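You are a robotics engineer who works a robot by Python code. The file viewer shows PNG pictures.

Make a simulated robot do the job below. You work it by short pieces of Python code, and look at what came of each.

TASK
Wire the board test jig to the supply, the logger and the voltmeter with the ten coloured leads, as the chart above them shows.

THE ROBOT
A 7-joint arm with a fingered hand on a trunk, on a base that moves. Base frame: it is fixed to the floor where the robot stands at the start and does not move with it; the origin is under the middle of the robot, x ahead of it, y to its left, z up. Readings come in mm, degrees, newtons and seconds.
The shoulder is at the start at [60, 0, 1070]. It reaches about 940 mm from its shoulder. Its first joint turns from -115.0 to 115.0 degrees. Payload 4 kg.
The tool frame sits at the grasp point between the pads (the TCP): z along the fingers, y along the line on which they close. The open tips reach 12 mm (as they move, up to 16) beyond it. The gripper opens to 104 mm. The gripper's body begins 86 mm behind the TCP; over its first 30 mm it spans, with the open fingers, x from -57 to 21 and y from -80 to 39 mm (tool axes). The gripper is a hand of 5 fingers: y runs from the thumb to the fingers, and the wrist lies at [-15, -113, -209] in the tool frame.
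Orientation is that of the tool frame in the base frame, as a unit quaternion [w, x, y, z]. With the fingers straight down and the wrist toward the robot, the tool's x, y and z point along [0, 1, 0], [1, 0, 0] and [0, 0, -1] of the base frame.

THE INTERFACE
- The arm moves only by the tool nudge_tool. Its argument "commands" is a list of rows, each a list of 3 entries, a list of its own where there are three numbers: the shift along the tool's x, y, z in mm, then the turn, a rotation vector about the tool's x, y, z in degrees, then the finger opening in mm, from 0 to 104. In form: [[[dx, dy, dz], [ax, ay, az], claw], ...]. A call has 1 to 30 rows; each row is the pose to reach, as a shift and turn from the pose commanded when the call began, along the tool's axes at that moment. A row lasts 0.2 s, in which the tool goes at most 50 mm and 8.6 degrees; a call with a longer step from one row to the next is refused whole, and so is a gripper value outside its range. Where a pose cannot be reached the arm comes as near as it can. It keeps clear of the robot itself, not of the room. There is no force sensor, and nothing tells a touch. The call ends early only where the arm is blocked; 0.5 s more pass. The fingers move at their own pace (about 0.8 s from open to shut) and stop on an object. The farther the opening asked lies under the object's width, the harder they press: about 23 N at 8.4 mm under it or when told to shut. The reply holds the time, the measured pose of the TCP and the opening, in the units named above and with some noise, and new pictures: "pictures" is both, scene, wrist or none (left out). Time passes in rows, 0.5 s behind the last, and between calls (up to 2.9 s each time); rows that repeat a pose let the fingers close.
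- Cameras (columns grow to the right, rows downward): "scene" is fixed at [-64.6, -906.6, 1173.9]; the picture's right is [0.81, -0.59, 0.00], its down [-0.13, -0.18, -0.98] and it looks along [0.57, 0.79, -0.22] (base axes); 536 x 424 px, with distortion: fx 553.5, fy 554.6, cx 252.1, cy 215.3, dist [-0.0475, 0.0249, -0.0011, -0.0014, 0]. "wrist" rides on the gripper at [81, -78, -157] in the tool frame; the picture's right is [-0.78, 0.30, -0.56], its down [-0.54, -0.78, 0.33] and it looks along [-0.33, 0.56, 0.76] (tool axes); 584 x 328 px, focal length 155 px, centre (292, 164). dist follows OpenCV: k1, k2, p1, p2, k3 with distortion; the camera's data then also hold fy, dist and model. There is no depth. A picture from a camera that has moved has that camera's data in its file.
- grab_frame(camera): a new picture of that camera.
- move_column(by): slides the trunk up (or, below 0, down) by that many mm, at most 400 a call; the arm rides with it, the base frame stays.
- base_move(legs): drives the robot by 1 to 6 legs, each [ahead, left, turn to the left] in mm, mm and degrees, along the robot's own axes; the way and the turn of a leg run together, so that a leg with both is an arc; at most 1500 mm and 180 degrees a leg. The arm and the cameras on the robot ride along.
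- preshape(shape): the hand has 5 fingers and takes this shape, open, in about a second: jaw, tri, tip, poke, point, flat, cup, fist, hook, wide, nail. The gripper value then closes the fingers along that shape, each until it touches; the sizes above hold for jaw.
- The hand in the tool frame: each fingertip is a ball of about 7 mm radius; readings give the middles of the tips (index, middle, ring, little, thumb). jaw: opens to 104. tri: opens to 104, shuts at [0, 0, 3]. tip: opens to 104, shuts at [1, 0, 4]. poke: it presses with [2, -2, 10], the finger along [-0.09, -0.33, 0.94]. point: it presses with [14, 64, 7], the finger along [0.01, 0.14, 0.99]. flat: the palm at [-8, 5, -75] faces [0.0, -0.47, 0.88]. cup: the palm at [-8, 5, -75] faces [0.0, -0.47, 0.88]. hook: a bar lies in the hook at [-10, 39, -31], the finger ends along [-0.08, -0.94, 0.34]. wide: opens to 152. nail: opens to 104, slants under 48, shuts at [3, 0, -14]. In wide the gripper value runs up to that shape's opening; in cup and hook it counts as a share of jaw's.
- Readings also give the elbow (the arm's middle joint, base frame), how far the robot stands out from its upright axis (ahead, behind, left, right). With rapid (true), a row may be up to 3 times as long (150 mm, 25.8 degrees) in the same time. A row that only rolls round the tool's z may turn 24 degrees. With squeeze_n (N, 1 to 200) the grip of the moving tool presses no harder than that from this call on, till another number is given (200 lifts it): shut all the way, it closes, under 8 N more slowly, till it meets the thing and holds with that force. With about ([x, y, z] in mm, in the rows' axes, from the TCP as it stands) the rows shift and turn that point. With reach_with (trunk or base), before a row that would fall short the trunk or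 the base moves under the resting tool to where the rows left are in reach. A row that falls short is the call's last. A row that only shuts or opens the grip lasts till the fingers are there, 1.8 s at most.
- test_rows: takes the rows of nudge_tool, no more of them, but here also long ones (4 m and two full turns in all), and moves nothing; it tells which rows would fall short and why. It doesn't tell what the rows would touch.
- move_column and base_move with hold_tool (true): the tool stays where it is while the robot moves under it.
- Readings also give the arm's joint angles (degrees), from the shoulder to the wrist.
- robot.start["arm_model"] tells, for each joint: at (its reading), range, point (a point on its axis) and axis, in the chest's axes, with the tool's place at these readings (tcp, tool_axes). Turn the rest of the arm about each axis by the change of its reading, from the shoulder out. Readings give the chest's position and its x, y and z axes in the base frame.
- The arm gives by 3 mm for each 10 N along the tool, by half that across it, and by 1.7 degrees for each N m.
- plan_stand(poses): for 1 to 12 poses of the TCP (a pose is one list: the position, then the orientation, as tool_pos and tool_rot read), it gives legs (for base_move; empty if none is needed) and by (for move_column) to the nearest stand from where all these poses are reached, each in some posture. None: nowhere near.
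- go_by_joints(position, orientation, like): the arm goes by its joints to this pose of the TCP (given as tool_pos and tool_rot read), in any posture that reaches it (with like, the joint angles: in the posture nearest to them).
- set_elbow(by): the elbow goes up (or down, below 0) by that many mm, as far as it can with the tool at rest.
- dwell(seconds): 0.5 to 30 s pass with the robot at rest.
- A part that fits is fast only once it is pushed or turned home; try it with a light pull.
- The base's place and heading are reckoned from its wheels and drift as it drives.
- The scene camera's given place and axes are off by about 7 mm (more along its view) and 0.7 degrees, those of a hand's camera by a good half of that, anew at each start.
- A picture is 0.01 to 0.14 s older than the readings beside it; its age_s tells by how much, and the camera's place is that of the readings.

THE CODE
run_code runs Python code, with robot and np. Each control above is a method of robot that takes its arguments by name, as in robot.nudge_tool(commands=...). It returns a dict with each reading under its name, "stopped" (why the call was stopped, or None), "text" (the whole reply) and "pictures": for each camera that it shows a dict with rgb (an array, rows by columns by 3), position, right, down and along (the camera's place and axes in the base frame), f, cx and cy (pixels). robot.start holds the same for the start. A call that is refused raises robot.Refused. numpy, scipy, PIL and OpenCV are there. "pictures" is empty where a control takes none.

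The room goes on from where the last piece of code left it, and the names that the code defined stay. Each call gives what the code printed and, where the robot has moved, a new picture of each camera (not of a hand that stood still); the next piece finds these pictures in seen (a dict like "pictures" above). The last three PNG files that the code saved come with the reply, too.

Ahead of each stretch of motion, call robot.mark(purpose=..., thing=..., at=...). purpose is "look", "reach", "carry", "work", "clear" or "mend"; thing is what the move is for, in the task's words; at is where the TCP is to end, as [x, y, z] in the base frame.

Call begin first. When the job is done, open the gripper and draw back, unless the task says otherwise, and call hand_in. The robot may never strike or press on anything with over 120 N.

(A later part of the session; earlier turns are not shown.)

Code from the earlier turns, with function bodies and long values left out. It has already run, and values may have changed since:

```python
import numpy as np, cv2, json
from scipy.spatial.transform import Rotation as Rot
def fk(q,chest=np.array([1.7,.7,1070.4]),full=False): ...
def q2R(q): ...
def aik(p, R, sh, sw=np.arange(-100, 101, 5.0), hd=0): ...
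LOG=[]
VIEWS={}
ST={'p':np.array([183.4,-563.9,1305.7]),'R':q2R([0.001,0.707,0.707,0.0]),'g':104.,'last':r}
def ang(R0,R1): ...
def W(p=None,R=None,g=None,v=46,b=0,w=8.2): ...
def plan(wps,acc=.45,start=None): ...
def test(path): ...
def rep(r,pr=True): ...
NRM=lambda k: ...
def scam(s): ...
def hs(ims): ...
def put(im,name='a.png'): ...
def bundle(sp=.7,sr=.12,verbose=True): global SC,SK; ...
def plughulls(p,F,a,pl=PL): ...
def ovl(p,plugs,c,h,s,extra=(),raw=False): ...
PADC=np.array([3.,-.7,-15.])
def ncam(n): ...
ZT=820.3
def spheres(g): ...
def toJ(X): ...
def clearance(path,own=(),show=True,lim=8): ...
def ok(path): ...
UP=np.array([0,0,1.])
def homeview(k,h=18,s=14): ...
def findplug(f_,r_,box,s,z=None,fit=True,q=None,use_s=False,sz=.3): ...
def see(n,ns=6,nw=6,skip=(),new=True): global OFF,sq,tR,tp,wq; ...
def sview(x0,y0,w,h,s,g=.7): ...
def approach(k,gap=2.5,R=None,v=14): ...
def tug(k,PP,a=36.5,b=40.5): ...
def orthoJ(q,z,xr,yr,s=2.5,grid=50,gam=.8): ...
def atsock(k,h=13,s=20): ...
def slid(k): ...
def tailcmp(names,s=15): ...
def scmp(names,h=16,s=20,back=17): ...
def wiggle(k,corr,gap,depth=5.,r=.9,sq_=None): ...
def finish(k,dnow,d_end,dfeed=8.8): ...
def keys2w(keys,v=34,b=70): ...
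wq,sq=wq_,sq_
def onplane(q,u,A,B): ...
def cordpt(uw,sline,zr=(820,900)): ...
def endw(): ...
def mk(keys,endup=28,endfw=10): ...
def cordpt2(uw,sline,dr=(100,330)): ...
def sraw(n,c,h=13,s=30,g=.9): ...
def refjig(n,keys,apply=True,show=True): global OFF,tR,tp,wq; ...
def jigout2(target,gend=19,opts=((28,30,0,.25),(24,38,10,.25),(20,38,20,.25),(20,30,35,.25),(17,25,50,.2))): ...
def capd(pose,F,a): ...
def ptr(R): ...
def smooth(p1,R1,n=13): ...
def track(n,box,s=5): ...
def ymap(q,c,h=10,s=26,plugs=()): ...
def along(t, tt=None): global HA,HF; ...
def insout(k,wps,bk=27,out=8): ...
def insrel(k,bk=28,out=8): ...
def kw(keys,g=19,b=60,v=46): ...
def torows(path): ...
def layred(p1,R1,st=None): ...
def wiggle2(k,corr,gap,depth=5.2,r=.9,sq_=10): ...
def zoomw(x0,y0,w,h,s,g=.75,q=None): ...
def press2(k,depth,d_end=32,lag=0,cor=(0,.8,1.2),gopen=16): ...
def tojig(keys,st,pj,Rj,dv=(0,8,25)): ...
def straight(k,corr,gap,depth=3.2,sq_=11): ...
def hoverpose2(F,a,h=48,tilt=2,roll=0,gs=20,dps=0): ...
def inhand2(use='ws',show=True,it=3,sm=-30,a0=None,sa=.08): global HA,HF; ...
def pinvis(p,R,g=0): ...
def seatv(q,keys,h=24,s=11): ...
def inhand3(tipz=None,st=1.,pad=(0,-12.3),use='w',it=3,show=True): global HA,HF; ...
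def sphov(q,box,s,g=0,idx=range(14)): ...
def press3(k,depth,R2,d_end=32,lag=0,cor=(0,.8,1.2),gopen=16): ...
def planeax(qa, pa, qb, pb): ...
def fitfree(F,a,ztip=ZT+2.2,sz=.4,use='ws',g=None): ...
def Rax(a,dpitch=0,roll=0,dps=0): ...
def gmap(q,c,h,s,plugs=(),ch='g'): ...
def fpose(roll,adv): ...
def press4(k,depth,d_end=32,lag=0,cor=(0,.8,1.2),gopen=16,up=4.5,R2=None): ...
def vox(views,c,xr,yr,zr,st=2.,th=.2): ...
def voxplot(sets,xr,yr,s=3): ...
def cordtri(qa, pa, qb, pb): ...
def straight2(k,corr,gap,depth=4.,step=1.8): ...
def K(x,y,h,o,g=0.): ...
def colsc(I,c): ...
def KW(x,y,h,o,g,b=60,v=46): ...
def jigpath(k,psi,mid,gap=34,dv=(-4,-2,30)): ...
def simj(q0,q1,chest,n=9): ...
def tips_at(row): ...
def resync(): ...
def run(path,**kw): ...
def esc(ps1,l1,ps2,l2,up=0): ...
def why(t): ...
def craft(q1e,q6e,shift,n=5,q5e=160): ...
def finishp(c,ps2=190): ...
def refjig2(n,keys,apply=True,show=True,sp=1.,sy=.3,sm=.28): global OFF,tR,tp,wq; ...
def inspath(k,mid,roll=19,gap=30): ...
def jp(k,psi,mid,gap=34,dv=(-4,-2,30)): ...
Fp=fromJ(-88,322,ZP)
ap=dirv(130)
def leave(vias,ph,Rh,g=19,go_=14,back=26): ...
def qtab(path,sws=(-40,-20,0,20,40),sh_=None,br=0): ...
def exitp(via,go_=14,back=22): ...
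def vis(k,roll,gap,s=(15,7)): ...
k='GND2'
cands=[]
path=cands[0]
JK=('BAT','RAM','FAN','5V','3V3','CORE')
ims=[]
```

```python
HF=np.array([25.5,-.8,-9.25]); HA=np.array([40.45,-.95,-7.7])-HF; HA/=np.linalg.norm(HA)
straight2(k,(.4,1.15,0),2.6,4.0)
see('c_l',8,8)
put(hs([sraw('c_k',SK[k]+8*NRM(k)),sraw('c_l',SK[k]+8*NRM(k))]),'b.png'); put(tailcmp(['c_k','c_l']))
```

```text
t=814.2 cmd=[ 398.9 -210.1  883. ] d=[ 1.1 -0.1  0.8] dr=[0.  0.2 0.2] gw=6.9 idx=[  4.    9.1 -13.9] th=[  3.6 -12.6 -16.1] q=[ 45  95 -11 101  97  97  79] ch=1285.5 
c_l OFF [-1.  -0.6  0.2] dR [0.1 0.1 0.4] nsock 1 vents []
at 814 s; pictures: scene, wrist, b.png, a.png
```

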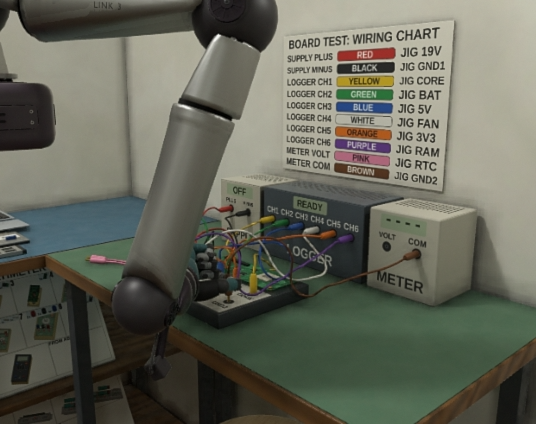

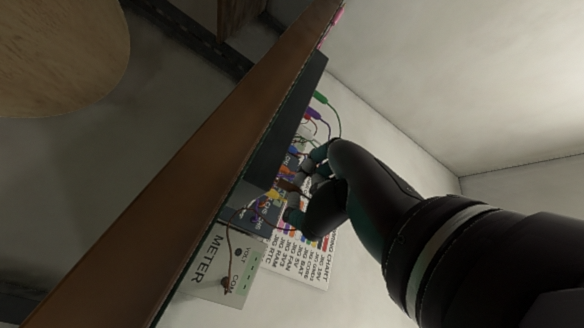

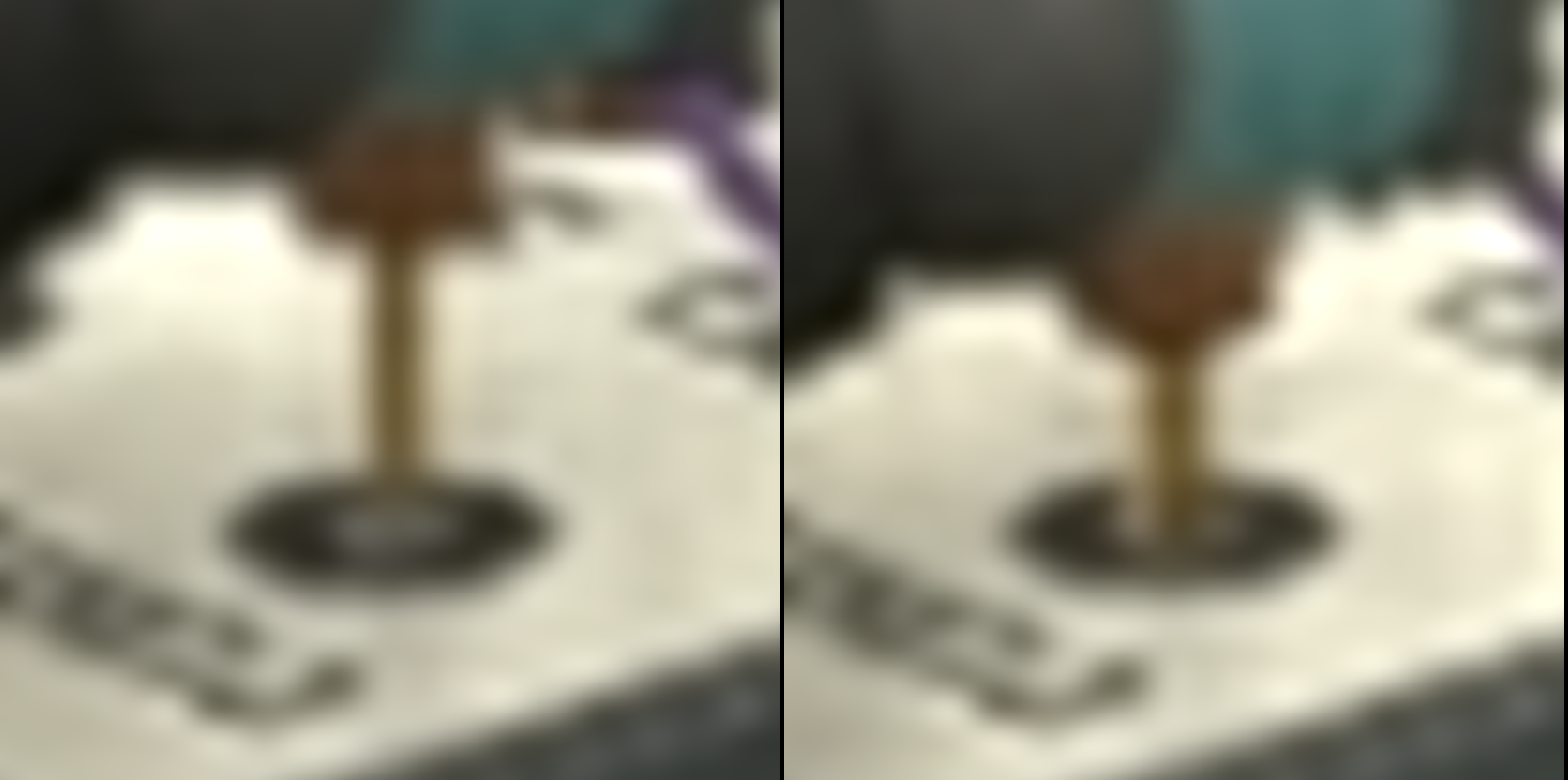

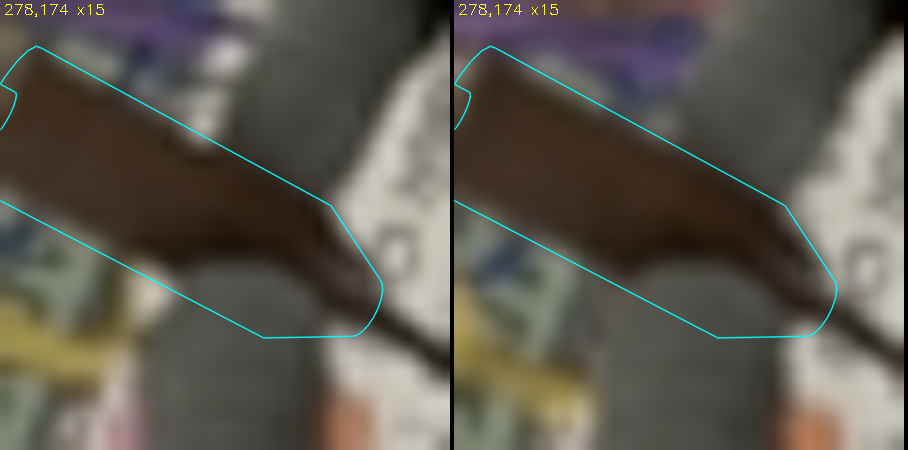

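```python
print(k,LOG[-1]['clock'],ST['p'].round(1))
assert k=='GND2' and abs(ST['p'][2]-883.)<.3
n=NRM(k); R=ST['R']; p0=ST['p'].copy()
run([(p0-n*2.3,R,0.),(p0-n*4.6,R,0.)])
PP=press2(k,8.4,d_end=30.5,lag=.4,cor=(0,0,0),gopen=15)
see('c_p',8,6)
put(hs([sraw('c_p',SK[k]+12*NRM(k),17,22),homeview(k,18,20)]),'b.png'); put(zoomw(240,130,110,110,7))
```

```text
GND2 814.2 [ 398.9 -210.1  883. ]
t=815.1 cmd=[ 398.9 -210.1  878.4] d=[-1.  -0.   1.4] dr=[0.2 0.2 0. ] gw=6.9 idx=[  4.    9.1 -13.9] th=[  1.9 -13.2 -16.3] q=[ 45  96 -11 100  97  97  79] ch=1285.5 
t=819.2 cmd=[ 401.9 -210.3  879.6] d=[0.1 1.9 4.7] dr=[0.2 0.2 0. ] gw=0.1 idx=[  4.6   1.2 -15. ] th=[  2.3  -7.2 -17.5] q=[ 44  96 -11 100  97  97  80] ch=1290.1 
padh 36.4 [ 1.7  3.1 37.1]
c_p OFF [-1.7  1.2  4.1] dR [0.1 0.2 0.3] nsock 1 vents []
at 819 s; pictures: scene, wrist, b.png, a.png
```

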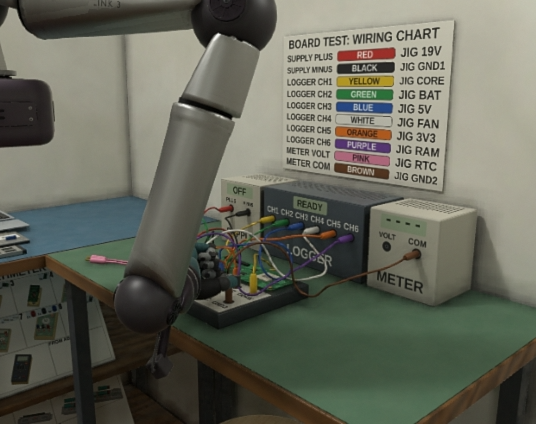

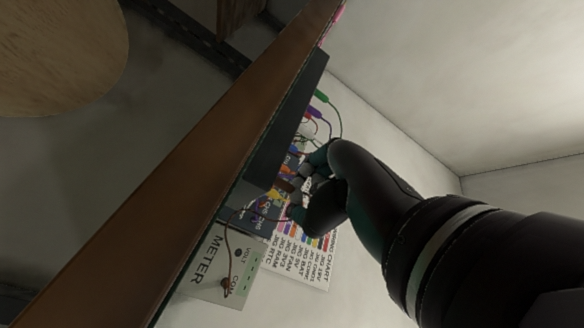

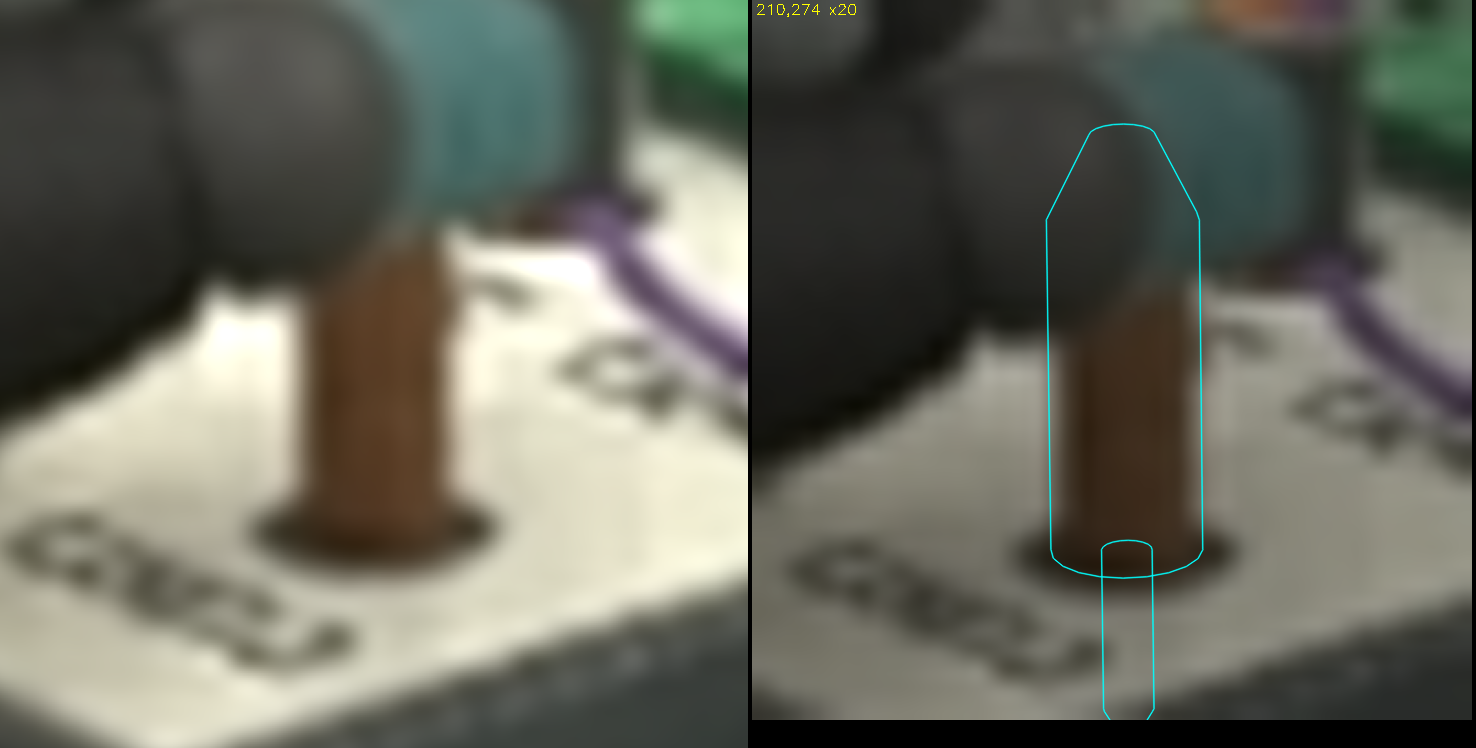

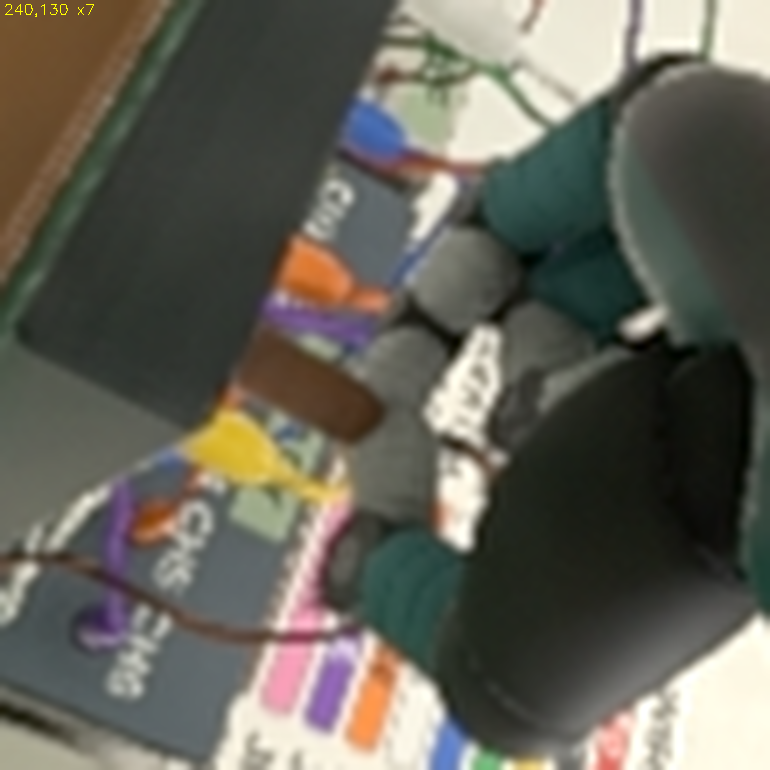

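```python
tug(k,PP,36.5,40.5)
see('c_t',6,4); put(hs([homeview(k,18,16),sview(80,245,50,30,14)]),'b.png')
R=ST['R']; p0=ST['p'].copy(); chest=np.array(LOG[-1]['chest']); sh=chest+[59.8,.3,.1]
ph,Rh=hoverpose2(Fp,ap,h=42,tilt=8,roll=-3,gs=30)
def exitp(vias,go_=17,back=22):
    w=[W(p0-R[:,2]*back+UP*4,R,go_,v=12,b=10)]+[KW(*m,19,b=50,v=40) for m in vias]; w[-1]['b']=0
    return [(p0,R,go_)]+plan(w,start=dict(p=p0,R=R,g=go_))
for vias in ([(-78,-86,190,(182,-45,0))],[(-78,-80,130,(182,-60,0)),(-60,20,230,(175,-15,0))]):
    ex=exitp(vias); print(len(ex),why(test(ex)))
    Qa=aik(ex[-1][0],ex[-1][1],sh,np.array([-20.]))[0][0]; print(Qa.round())
    for dz in (60,110):
      for sw in (0,20,35):
        Qb=aik(ph+UP*dz,Rh,sh,np.array([float(sw)]))[0][1]; pp=[fk(Qa+(Qb-Qa)*t,chest)+(19.,) for t in np.linspace(0,1,9)]
        w=clearance(pp,show=False)
        print(dz,sw,Qb.round().astype(int),[tuple(int(v) for v in toJ(p_+R_@PADC)+[0,0,26]) for p_,R_,_ in pp],min(v[0] for v in w.values()))
```

```text
t=820.2 cmd=[ 401.9 -210.3  889.6] d=[0.2 1.6 0.3] dr=[0.  0.2 0. ] gw=0.1 idx=[  5.3   1.3 -14.1] th=[  1.4  -7.9 -16.2] q=[ 45  95 -11 101  97  97  79] ch=1290.3 
pads after pull 42.0
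c_t OFF [-0.6  0.5 -1. ] dR [0.1 0.3 0.3] nsock 1 vents []
9 OK
[ 31.  54. -23. 126.  87.  74. 122.]
60 0 [-38  60   0 125 -12 -40  12] [(-77, -86, 191), (-101, -33, 155), (-125, -5, 128), (-133, 7, 108), (-120, 21, 93), (-93, 53, 84), (-64, 111, 80), (-51, 196, 85), (-72, 298, 100)] 6.3
60 20 [-19  63  19 125   1 -38 -16] [(-77, -86, 191), (-93, -30, 156), (-111, 9, 129), (-123, 39, 108), (-123, 65, 92), (-111, 98, 80), (-92, 145, 74), (-75, 213, 79), (-72, 298, 100)] 20.0
60 35 [ -5  69  31 125  11 -40 -37] [(-77, -86, 191), (-90, -28, 154), (-106, 18, 127), (-119, 58, 106), (-126, 93, 89), (-123, 128, 77), (-110, 171, 71), (-90, 227, 77), (-72, 298, 100)] 15.6
110 0 [-38  50   0 130 -13 -34  14] [(-77, -86, 191), (-98, -31, 163), (-120, 0, 142), (-128, 15, 128), (-117, 31, 119), (-92, 62, 115), (-64, 118, 118), (-52, 200, 129), (-72, 298, 150)] 39.2
110 20 [-16  53  23 130   6 -33 -19] [(-77, -86, 191), (-87, -28, 164), (-101, 16, 144), (-111, 51, 130), (-114, 82, 119), (-106, 115, 113), (-92, 160, 114), (-77, 220, 124), (-72, 298, 150)] 37.1
110 35 [ -2  60  37 130  19 -36 -42] [(-77, -86, 191), (-83, -27, 161), (-94, 25, 141), (-105, 70, 127), (-113, 110, 117), (-114, 148, 112), (-106, 188, 112), (-90, 237, 123), (-72, 298, 150)] 38.1
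13 OK
[ -6.  39. -33. 131.  84.  60. 174.]
60 0 [-38  60   0 125 -12 -40  12] [(-59, 19, 231), (-85, 18, 193), (-91, 14, 166), (-80, 20, 147), (-61, 44, 131), (-44, 88, 118), (-37, 148, 106), (-45, 220, 99), (-72, 298, 100)] 41.6
60 20 [-19  63  19 125   1 -38 -16] [(-59, 19, 231), (-81, 22, 190), (-90, 28, 160), (-87, 45, 137), (-80, 75, 118), (-74, 117, 102), (-71, 169, 92), (-70, 229, 90), (-72, 298, 100)] 21.5
60 35 [ -5  69  31 125  11 -40 -37] [(-59, 19, 231), (-81, 24, 186), (-91, 36, 153), (-94, 60, 126), (-95, 95, 106), (-97, 138, 91), (-96, 186, 83), (-88, 239, 84), (-72, 298, 100)] 17.3
110 0 [-38  50   0 130 -13 -34  14] [(-59, 19, 231), (-84, 22, 199), (-91, 22, 178), (-82, 31, 164), (-65, 55, 154), (-49, 98, 147), (-41, 155, 143), (-48, 223, 143), (-72, 298, 150)] 69.4
110 20 [-16  53  23 130   6 -33 -19] [(-59, 19, 231), (-79, 28, 196), (-86, 40, 172), (-85, 61, 154), (-80, 94, 141), (-77, 135, 133), (-75, 182, 130), (-73, 236, 134), (-72, 298, 150)] 46.8
110 35 [ -2  60  37 130  19 -36 -42] [(-59, 19, 231), (-77, 30, 191), (-86, 48, 163), (-89, 77, 143), (-92, 115, 129), (-96, 158, 122), (-97, 202, 121), (-89, 248, 128), (-72, 298, 150)] 42.4
at 820 s; pictures: scene, wrist, b.png
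```

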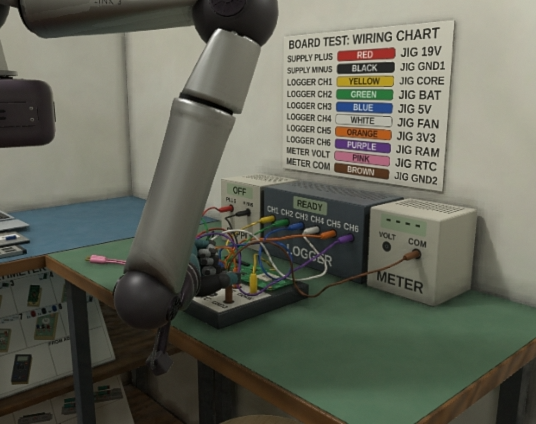

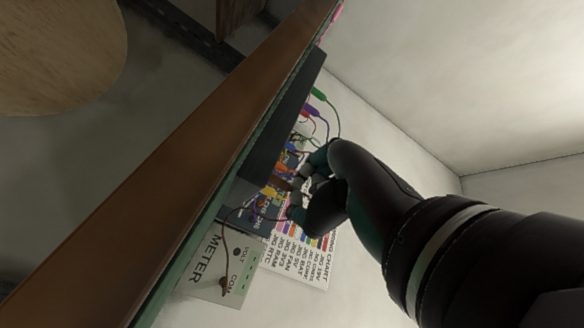

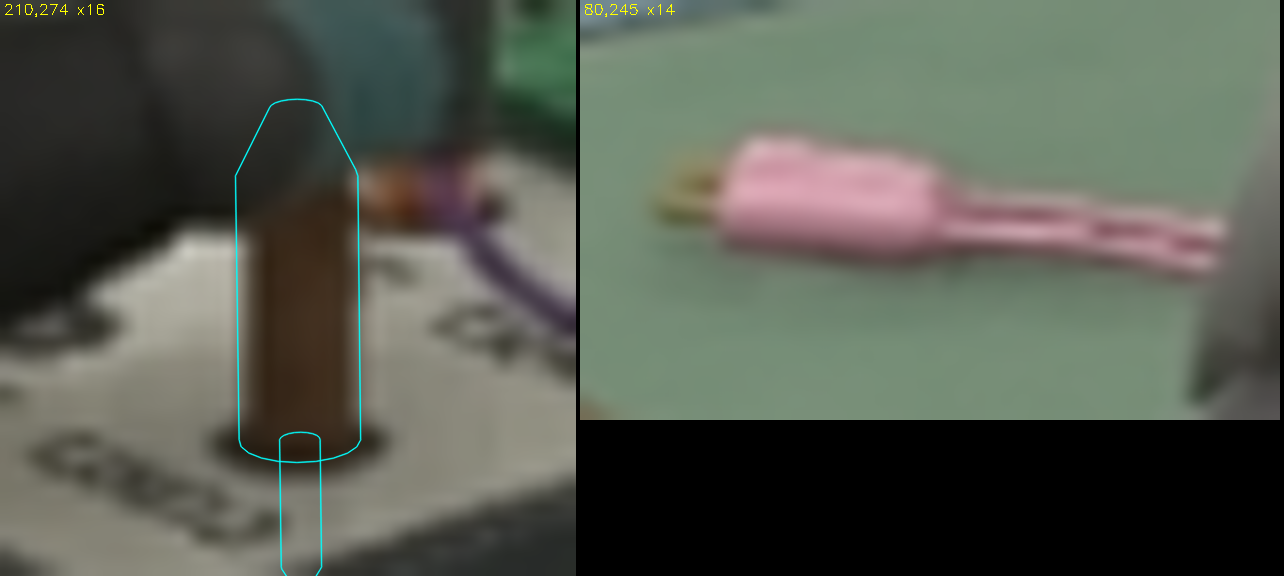

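```python
ARCH=[[(-52,86,60),(-50,84,100),(-35,65,138),(-20,30,135)],[(-52,43,60),(-48,35,100),(-35,0,128),(-15,-35,115)],[(-52,0,60),(-45,-10,95),(-10,-30,135),(60,-60,120)],[(-52,-86,60),(-48,-90,105),(-20,-110,130)]]
AP=np.vstack([np.linspace(a_[i],a_[i+1],6) for a_ in ARCH for i in range(len(a_)-1)])-[0,0,25.7]
def archd(path):
    out=[]
    for p,R_,g in path:
        S_=spheres(g); Cn=toJ(p+S_[:,:3]@R_.T); out.append(round(float((np.linalg.norm(Cn[:,None]-AP[None],axis=2)-S_[:,3:]).min())))
    return out
for vias in ([(-80,-86,200,(182,-45,0))],[(-80,-80,235,(182,-35,0))]):
    ex=exitp(vias); print(len(ex),why(test(ex)),archd(ex))
    for swa in (-30,-10):
      Qa=aik(ex[-1][0],ex[-1][1],sh,np.array([float(swa)]))[0][0]
      for dz in (110,130):
        Qb=aik(ph+UP*dz,Rh,sh,np.array([20.]))[0][1]; pp=[fk(Qa+(Qb-Qa)*t,chest)+(19.,) for t in np.linspace(0,1,13)]
        print(swa,dz,Qa.round().astype(int),Qb.round().astype(int),archd(pp))
```

```text
9 OK [6, 8, 17, 21, 29, 48, 67, 79, 83]
-30 110 [ 21  57 -34 127  90  83 122] [-16  53  23 130   6 -33 -19] [84, 72, 61, 51, 59, 62, 73, 61, 32, 33, 46, 108, 184]
-30 130 [ 21  57 -34 127  90  83 122] [-14  50  25 131   8 -30 -20] [84, 73, 61, 51, 54, 61, 75, 62, 33, 42, 58, 117, 192]
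-10 110 [ 42  50 -12 127  81  65 124] [-16  53  23 130   6 -33 -19] [84, 72, 61, 43, 41, 34, 44, 29, -2, 27, 57, 118, 184]
-10 130 [ 42  50 -12 127  81  65 124] [-14  50  25 131   8 -30 -20] [84, 73, 61, 47, 43, 38, 44, 26, 11, 37, 68, 127, 192]
11 OK [6, 8, 16, 20, 25, 41, 59, 76, 95, 107, 112]
-30 110 [ 11  48 -41 128  83  80 140] [-16  53  23 130   6 -33 -19] [112, 95, 84, 62, 57, 53, 57, 49, 20, 27, 46, 110, 184]
-30 130 [ 11  48 -41 128  83  80 140] [-14  50  25 131   8 -30 -20] [112, 96, 83, 62, 60, 51, 61, 50, 18, 38, 59, 119, 192]
-10 110 [ 34  39 -16 128  73  62 144] [-16  53  23 130   6 -33 -19] [112, 95, 76, 62, 50, 37, 30, 13, 7, 28, 64, 122, 184]
-10 130 [ 34  39 -16 128  73  62 144] [-14  50  25 131   8 -30 -20] [112, 96, 77, 64, 57, 41, 30, 13, 16, 42, 75, 131, 192]
at 820 s; pictures: scene, wrist
```

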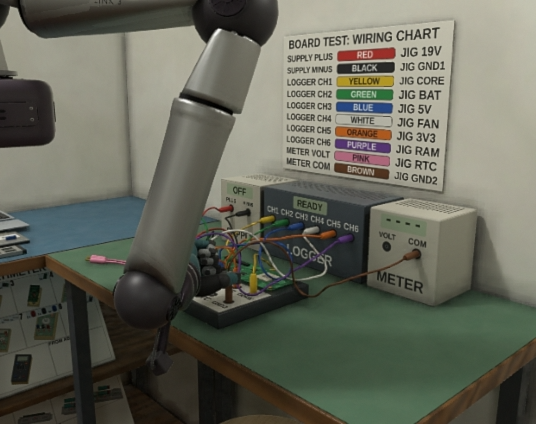

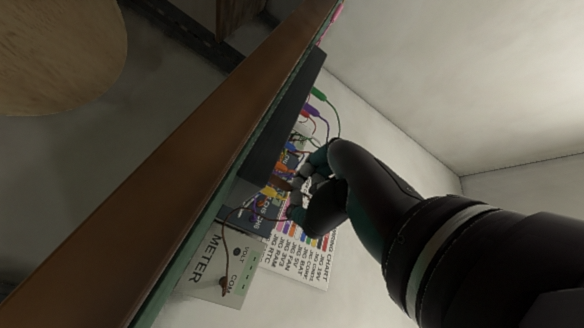

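```python
ex=exitp([(-82,-80,205,(182,-45,0))]); ok(ex)
robot.mark(purpose='reach',thing='pink lead, first plug',at=[float(v) for v in ph])
run(ex)
Qa=np.array(LOG[-1]['q']); chest=np.array(LOG[-1]['chest']); sh=chest+[59.8,.3,.1]
for dz in (100,120,140):
  for sw in (10,20,30):
    Qb=aik(ph+UP*dz,Rh,sh,np.array([float(sw)]))[0][1]; pp=[fk(Qa+(Qb-Qa)*t,chest)+(19.,) for t in np.linspace(0,1,15)]
    print(dz,sw,Qb.round().astype(int),archd(pp),min(v[0] for v in clearance(pp,show=False).values()))
```

```text
t=823.2 cmd=[ 368.2 -208.9 1017.8] d=[-0.7  1.2  0.8] dr=[ 0.1 -0.2 -0.2] gw=18.3 idx=[  3.2  16.1 -14.4] th=[  3.1 -16.8 -15.4] q=[ 29  52 -25 128  86  75 123] ch=1289.5 
100 10 [-27  53  11 129  -5 -34  -2] [89, 80, 75, 59, 58, 62, 60, 61, 53, 23, -5, 18, 52, 115, 180] 26.5
100 20 [-16  55  22 129   4 -34 -18] [89, 79, 71, 54, 54, 52, 56, 64, 52, 28, 16, 28, 61, 119, 180] 26.7
100 30 [ -6  59  31 129  13 -35 -34] [89, 77, 67, 49, 52, 46, 56, 68, 52, 32, 37, 38, 73, 124, 180] 34.7
120 10 [-26  49  12 130  -4 -31  -2] [89, 81, 75, 60, 59, 60, 59, 63, 55, 26, -1, 29, 61, 123, 188] 40.3
120 20 [-15  51  24 130   7 -31 -20] [89, 79, 71, 55, 57, 50, 56, 66, 56, 27, 23, 39, 71, 127, 188] 41.0
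120 30 [ -5  56  34 130  17 -33 -36] [89, 77, 67, 51, 50, 44, 58, 68, 50, 35, 47, 50, 82, 132, 188] 42.6
140 10 [-25  44  14 131  -4 -28  -2] [89, 81, 76, 62, 62, 59, 59, 67, 55, 31, 11, 40, 71, 132, 197] 55.0
140 20 [-13  47  26 131   9 -28 -21] [89, 79, 71, 57, 57, 50, 58, 68, 53, 26, 35, 51, 83, 137, 197] 50.4
140 30 [ -3  52  37 131  21 -31 -39] [89, 77, 66, 52, 50, 45, 60, 65, 47, 38, 56, 62, 94, 142, 197] 54.0
at 823 s; pictures: scene, wrist
```

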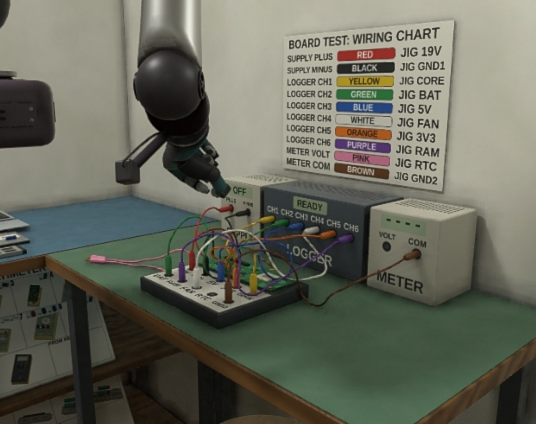

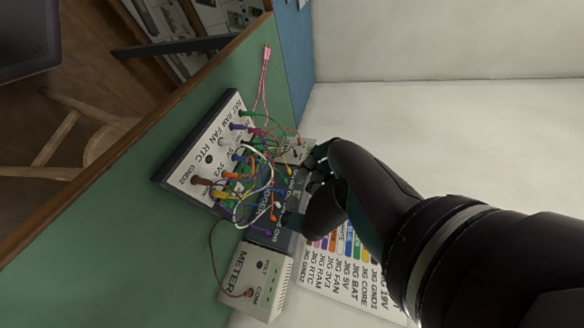

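```python
see('k_a',8,8)
put(zoomw(215,35,100,130,8),'a.png'); put(sview(80,215,160,80,9),'b.png')
put(hs([orthoJ(wq,ZT+3,(-150,120),(80,400),3)]),'c.png')
```

```text
k_a OFF [ 0.  -0.3  0.6] dR [ 0.1 -0.1  0. ] nsock 2 vents []
at 823 s; pictures: a.png, b.png, c.png
```

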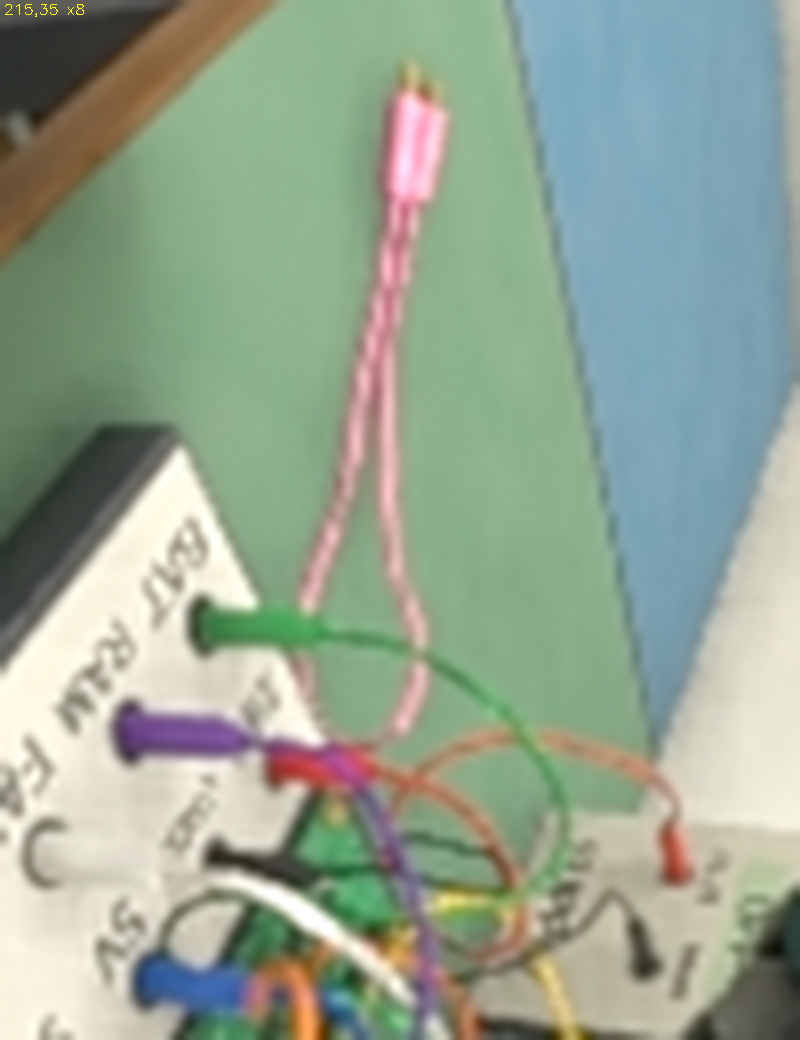

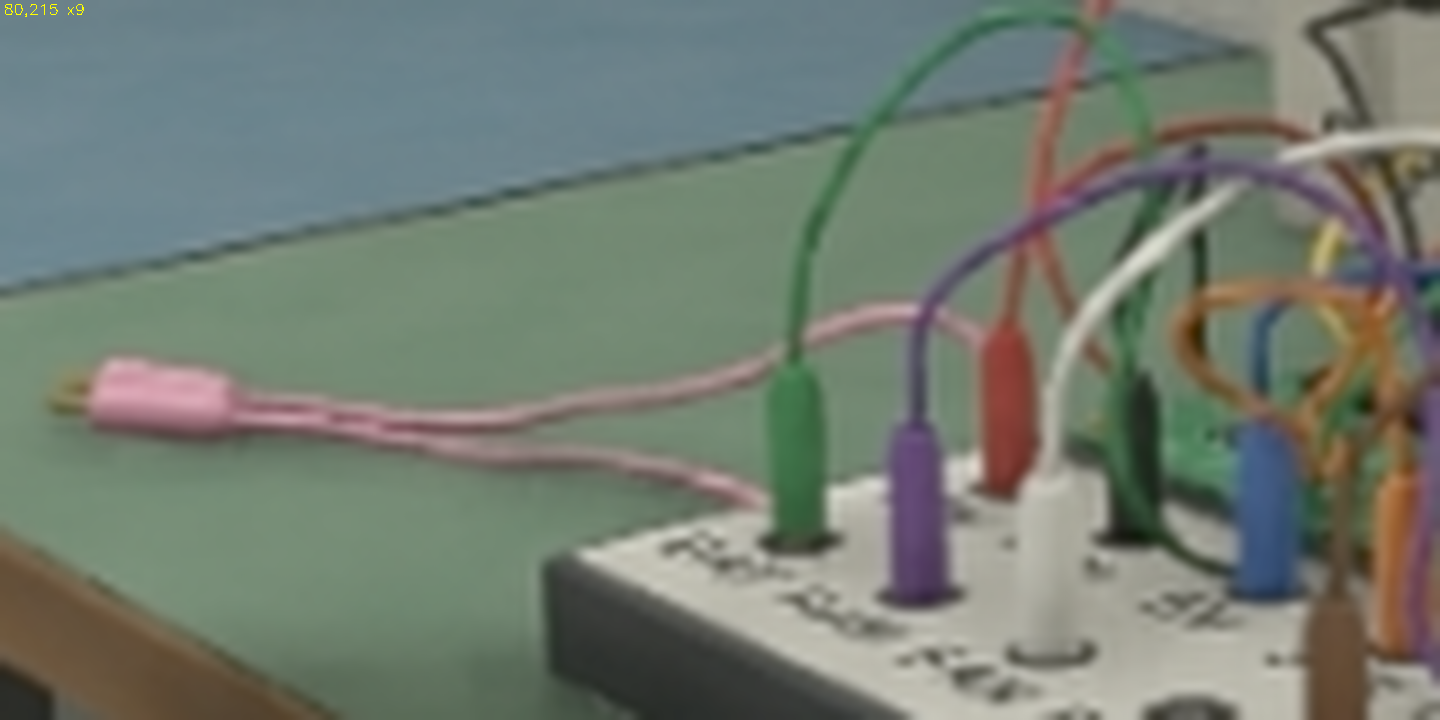

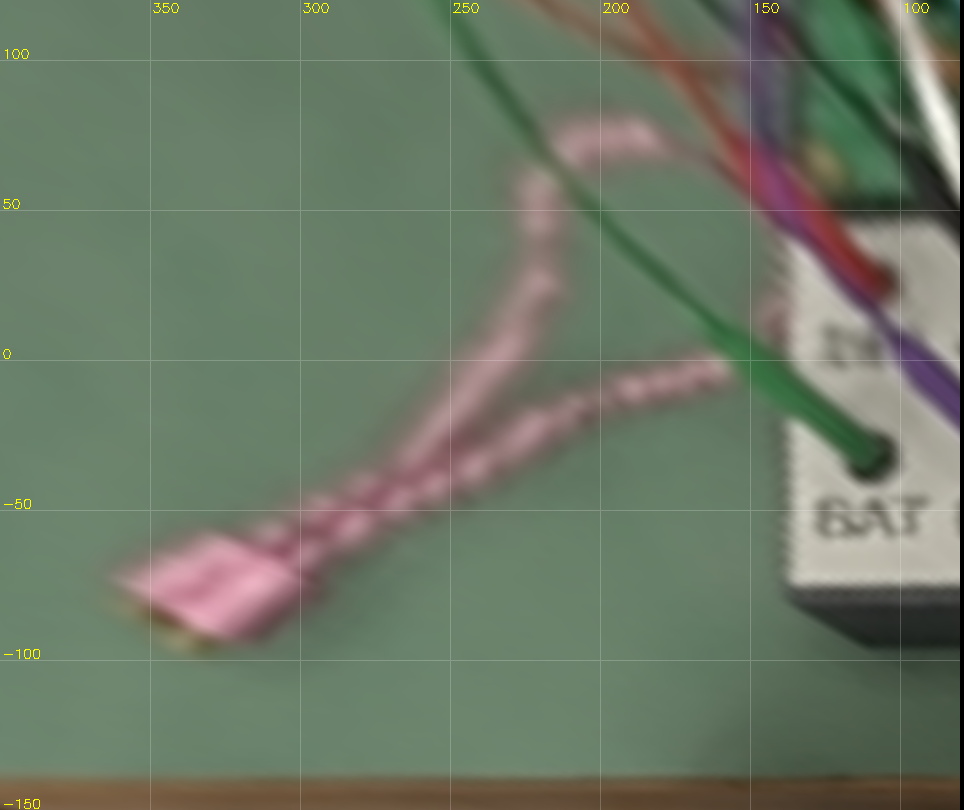

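```python
pe=ph+UP*125; Qb=aik(pe,Rh,sh,np.array([28.]))[0][1]; print(Qb.round())
qx=Rot.from_matrix(Rh).as_quat(); qw=[float(qx[3]),float(qx[0]),float(qx[1]),float(qx[2])]
assert np.allclose(q2R(qw),Rh,atol=1e-6)
robot.mark(purpose='reach',thing='pink lead, first plug',at=[float(v) for v in ph])
r=robot.go_by_joints(position=[float(v) for v in pe],orientation=qw,like=[float(v) for v in Qb])
ST['p'],ST['R']=pe.copy(),Rh.copy(); rep(r); print(r['text'][:300])
resync(); print(ang(ST['R'],Rh),ST['p']-pe)
path=plan([W(ph,Rh,19,v=30)]); ok(path); run(path)
see('k_h',6,8)
put(zoomw(225,130,130,130,8),'a.png'); put(sview(80,215,160,80,9),'b.png')
```

```text
[ -6.  54.  33. 130.  16. -32. -34.]
t=827.4 cmd=[326.8 167.5 970.5] d=[0.6 1.5 0.1] dr=[-0.1 -0.1  0. ] gw=18.5 idx=[  3.2  16.1 -14.4] th=[  3.3 -17.8 -15.8] q=[ -7  53  32 131  15 -32 -33] ch=1289.7 
clock: 827.4
tool_pos: [327.4, 169.0, 970.6]
tool_rot: [-0.073, 0.42, 0.905, 0.005]
grip_width: 18.5
shape: nail
fingertips: [[3.2, 16.1, -14.4], [-8.6, -4.1, -48.7], [-24.6, -7.4, -55.6], [-36.7, -7.0, -61.9], [3.3, -17.8, -15.8]]
joint angles: [-7.1, 53.3, 32.1, 130.6, 15.3, -32.0, -32.6]
elbow: [
resync [326.74 167.42 969.99]
0.005201992184687784 [-0.06 -0.08 -0.5 ]
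t=829.1 cmd=[326.8 167.5 845.5] d=[-0.3 -0.8  1.1] dr=[-0.1  0.  -0.1] gw=18.5 idx=[  3.2  16.1 -14.4] th=[  3.3 -17.8 -15.8] q=[ -9  78  26 119   3 -42 -32] ch=1289.7 
k_h OFF [-1.4 -0.2  1.6] dR [-0.1 -0.   0.1] nsock 0 vents []
at 829 s; pictures: scene, wrist, a.png, b.png
```

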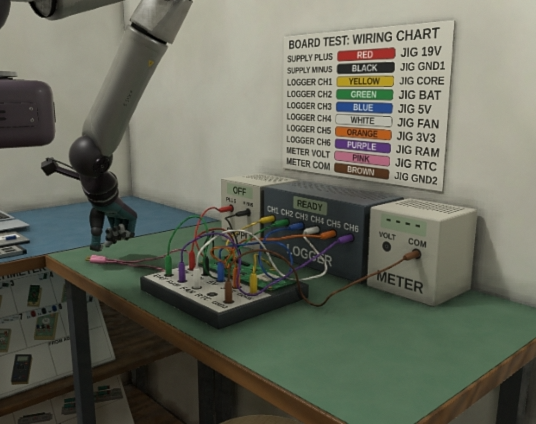

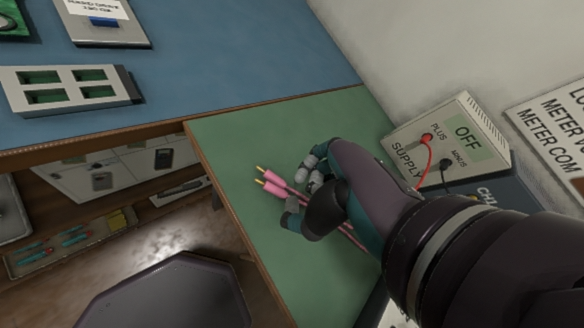

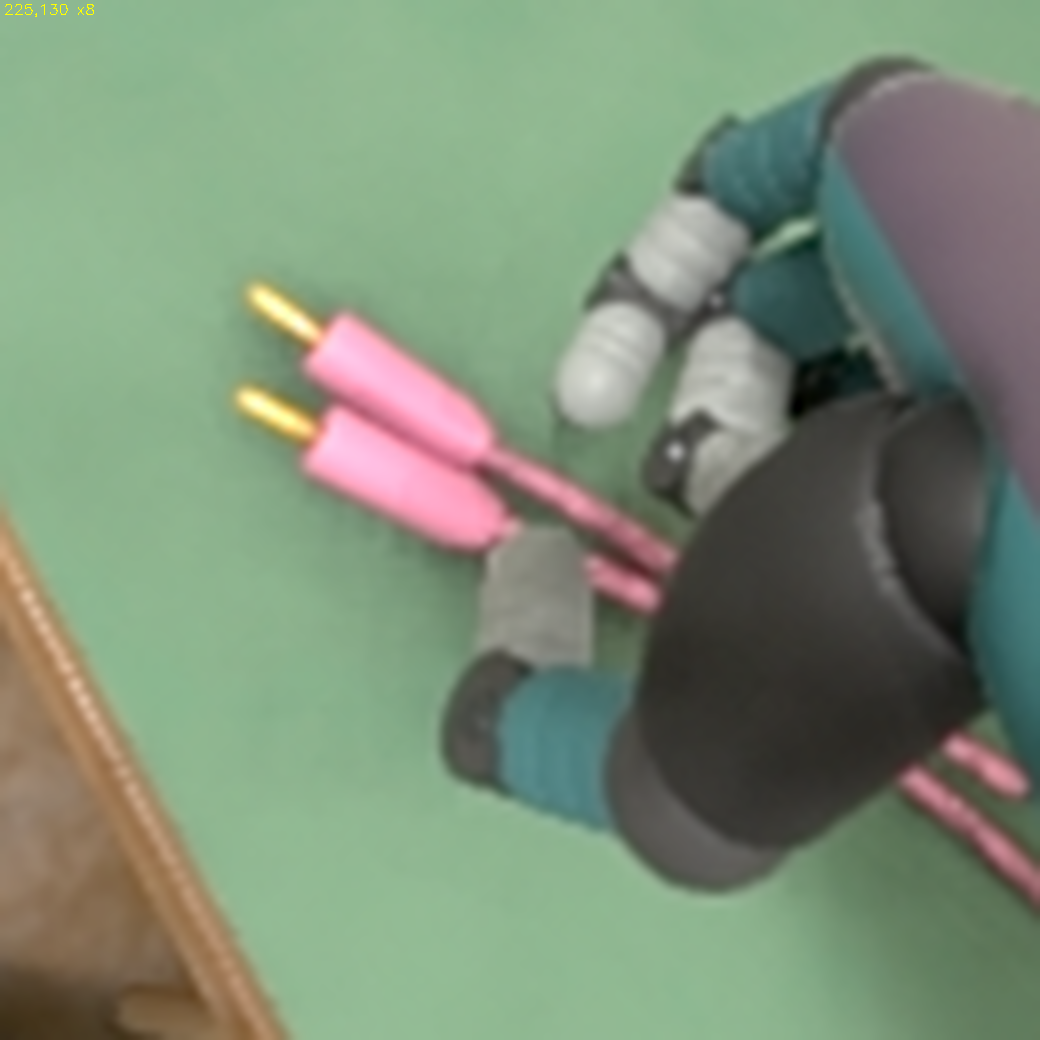

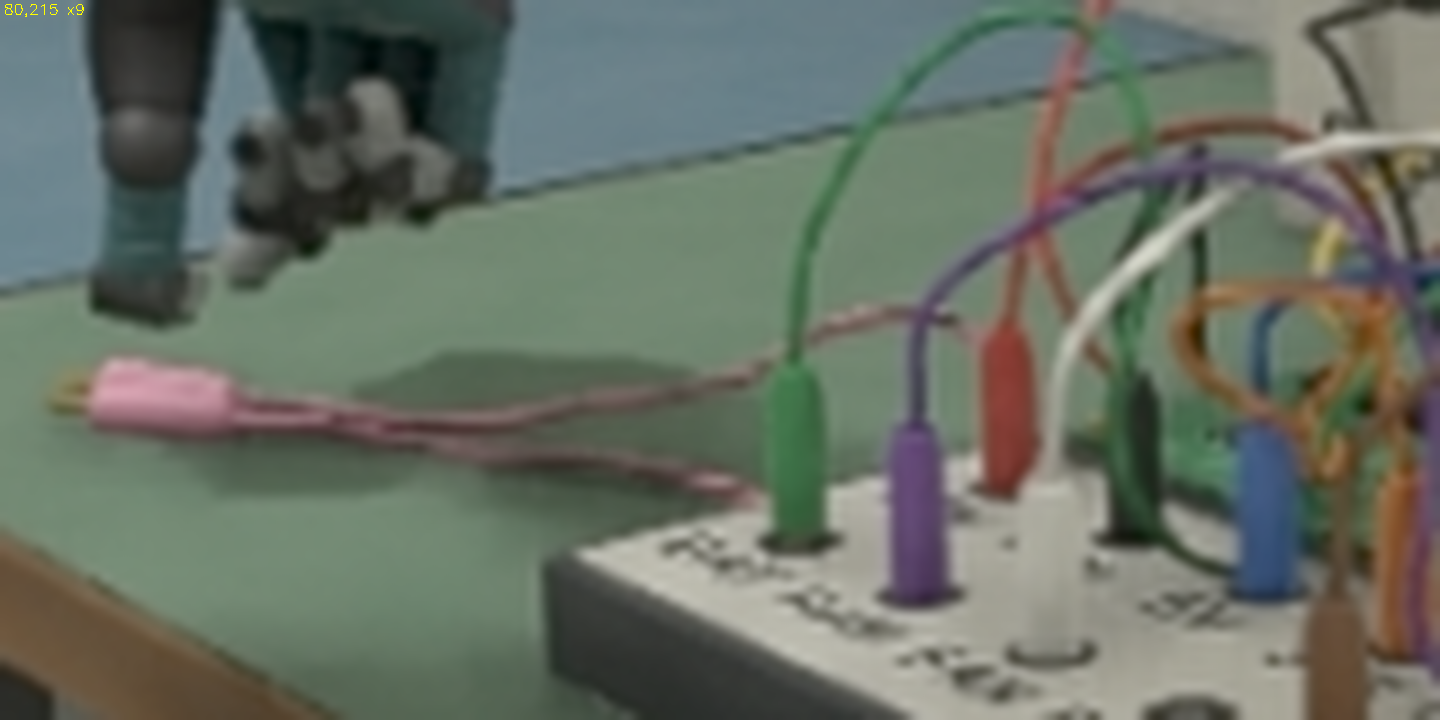

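```python
res=[]
for f_,r_ in (((326,339),(490,451)),((317,436),(508,530))):
    F,a=findplug(f_,r_,(225,130),8); res.append((F,a)); print(toJ(F).round(1))
(FA,aA),(FB,aB)=res
for nm,(F,a),(F2,a2) in (('B from A',res[0],res[1]),('A from B',res[1],res[0])):
    y_=np.array([a[1],-a[0],0]); print(nm,[(round(float((F2-s*a2-F)@a),1),round(float((F2-s*a2-F)@y_),1)) for s in (0,27.5,34.5)])
put(hs([ovl(wq,res,FA-15*aA+[-8,-5,0],28,13),orthoJ(wq,ZT+2,(-120,20),(180,370),4,grid=25)]))
put(hs([zoomw(280,5,60,75,11,q=ncam('q_j')),zoomw(245,55,40,55,15,q=ncam('k_a'))]),'b.png')
sa=scam(VIEWS['k_a'][0]); I=sa['rgbf'][250:275,102:147]; put(cv2.resize((np.clip(I/I.max(),0,1)**.9*255).astype(np.uint8),None,fx=30,fy=30,interpolation=cv2.INTER_LANCZOS4),'c.png')
```

```text
F [313.51 207.57 826.36] hd 124.0 az -0.003 [11.1]
[-81.1 339.1 -19.7]
F [305.96 192.23 826.31] hd 130.3 az -0.004 [13.4]
[-90.1 324.6 -19.7]
B from A [(-8.5, -14.8), (-35.8, -11.8), (-42.8, -11.0)]
A from B [(6.8, 15.7), (-20.5, 12.6), (-27.5, 11.8)]
at 829 s; pictures: a.png, b.png, c.png
```

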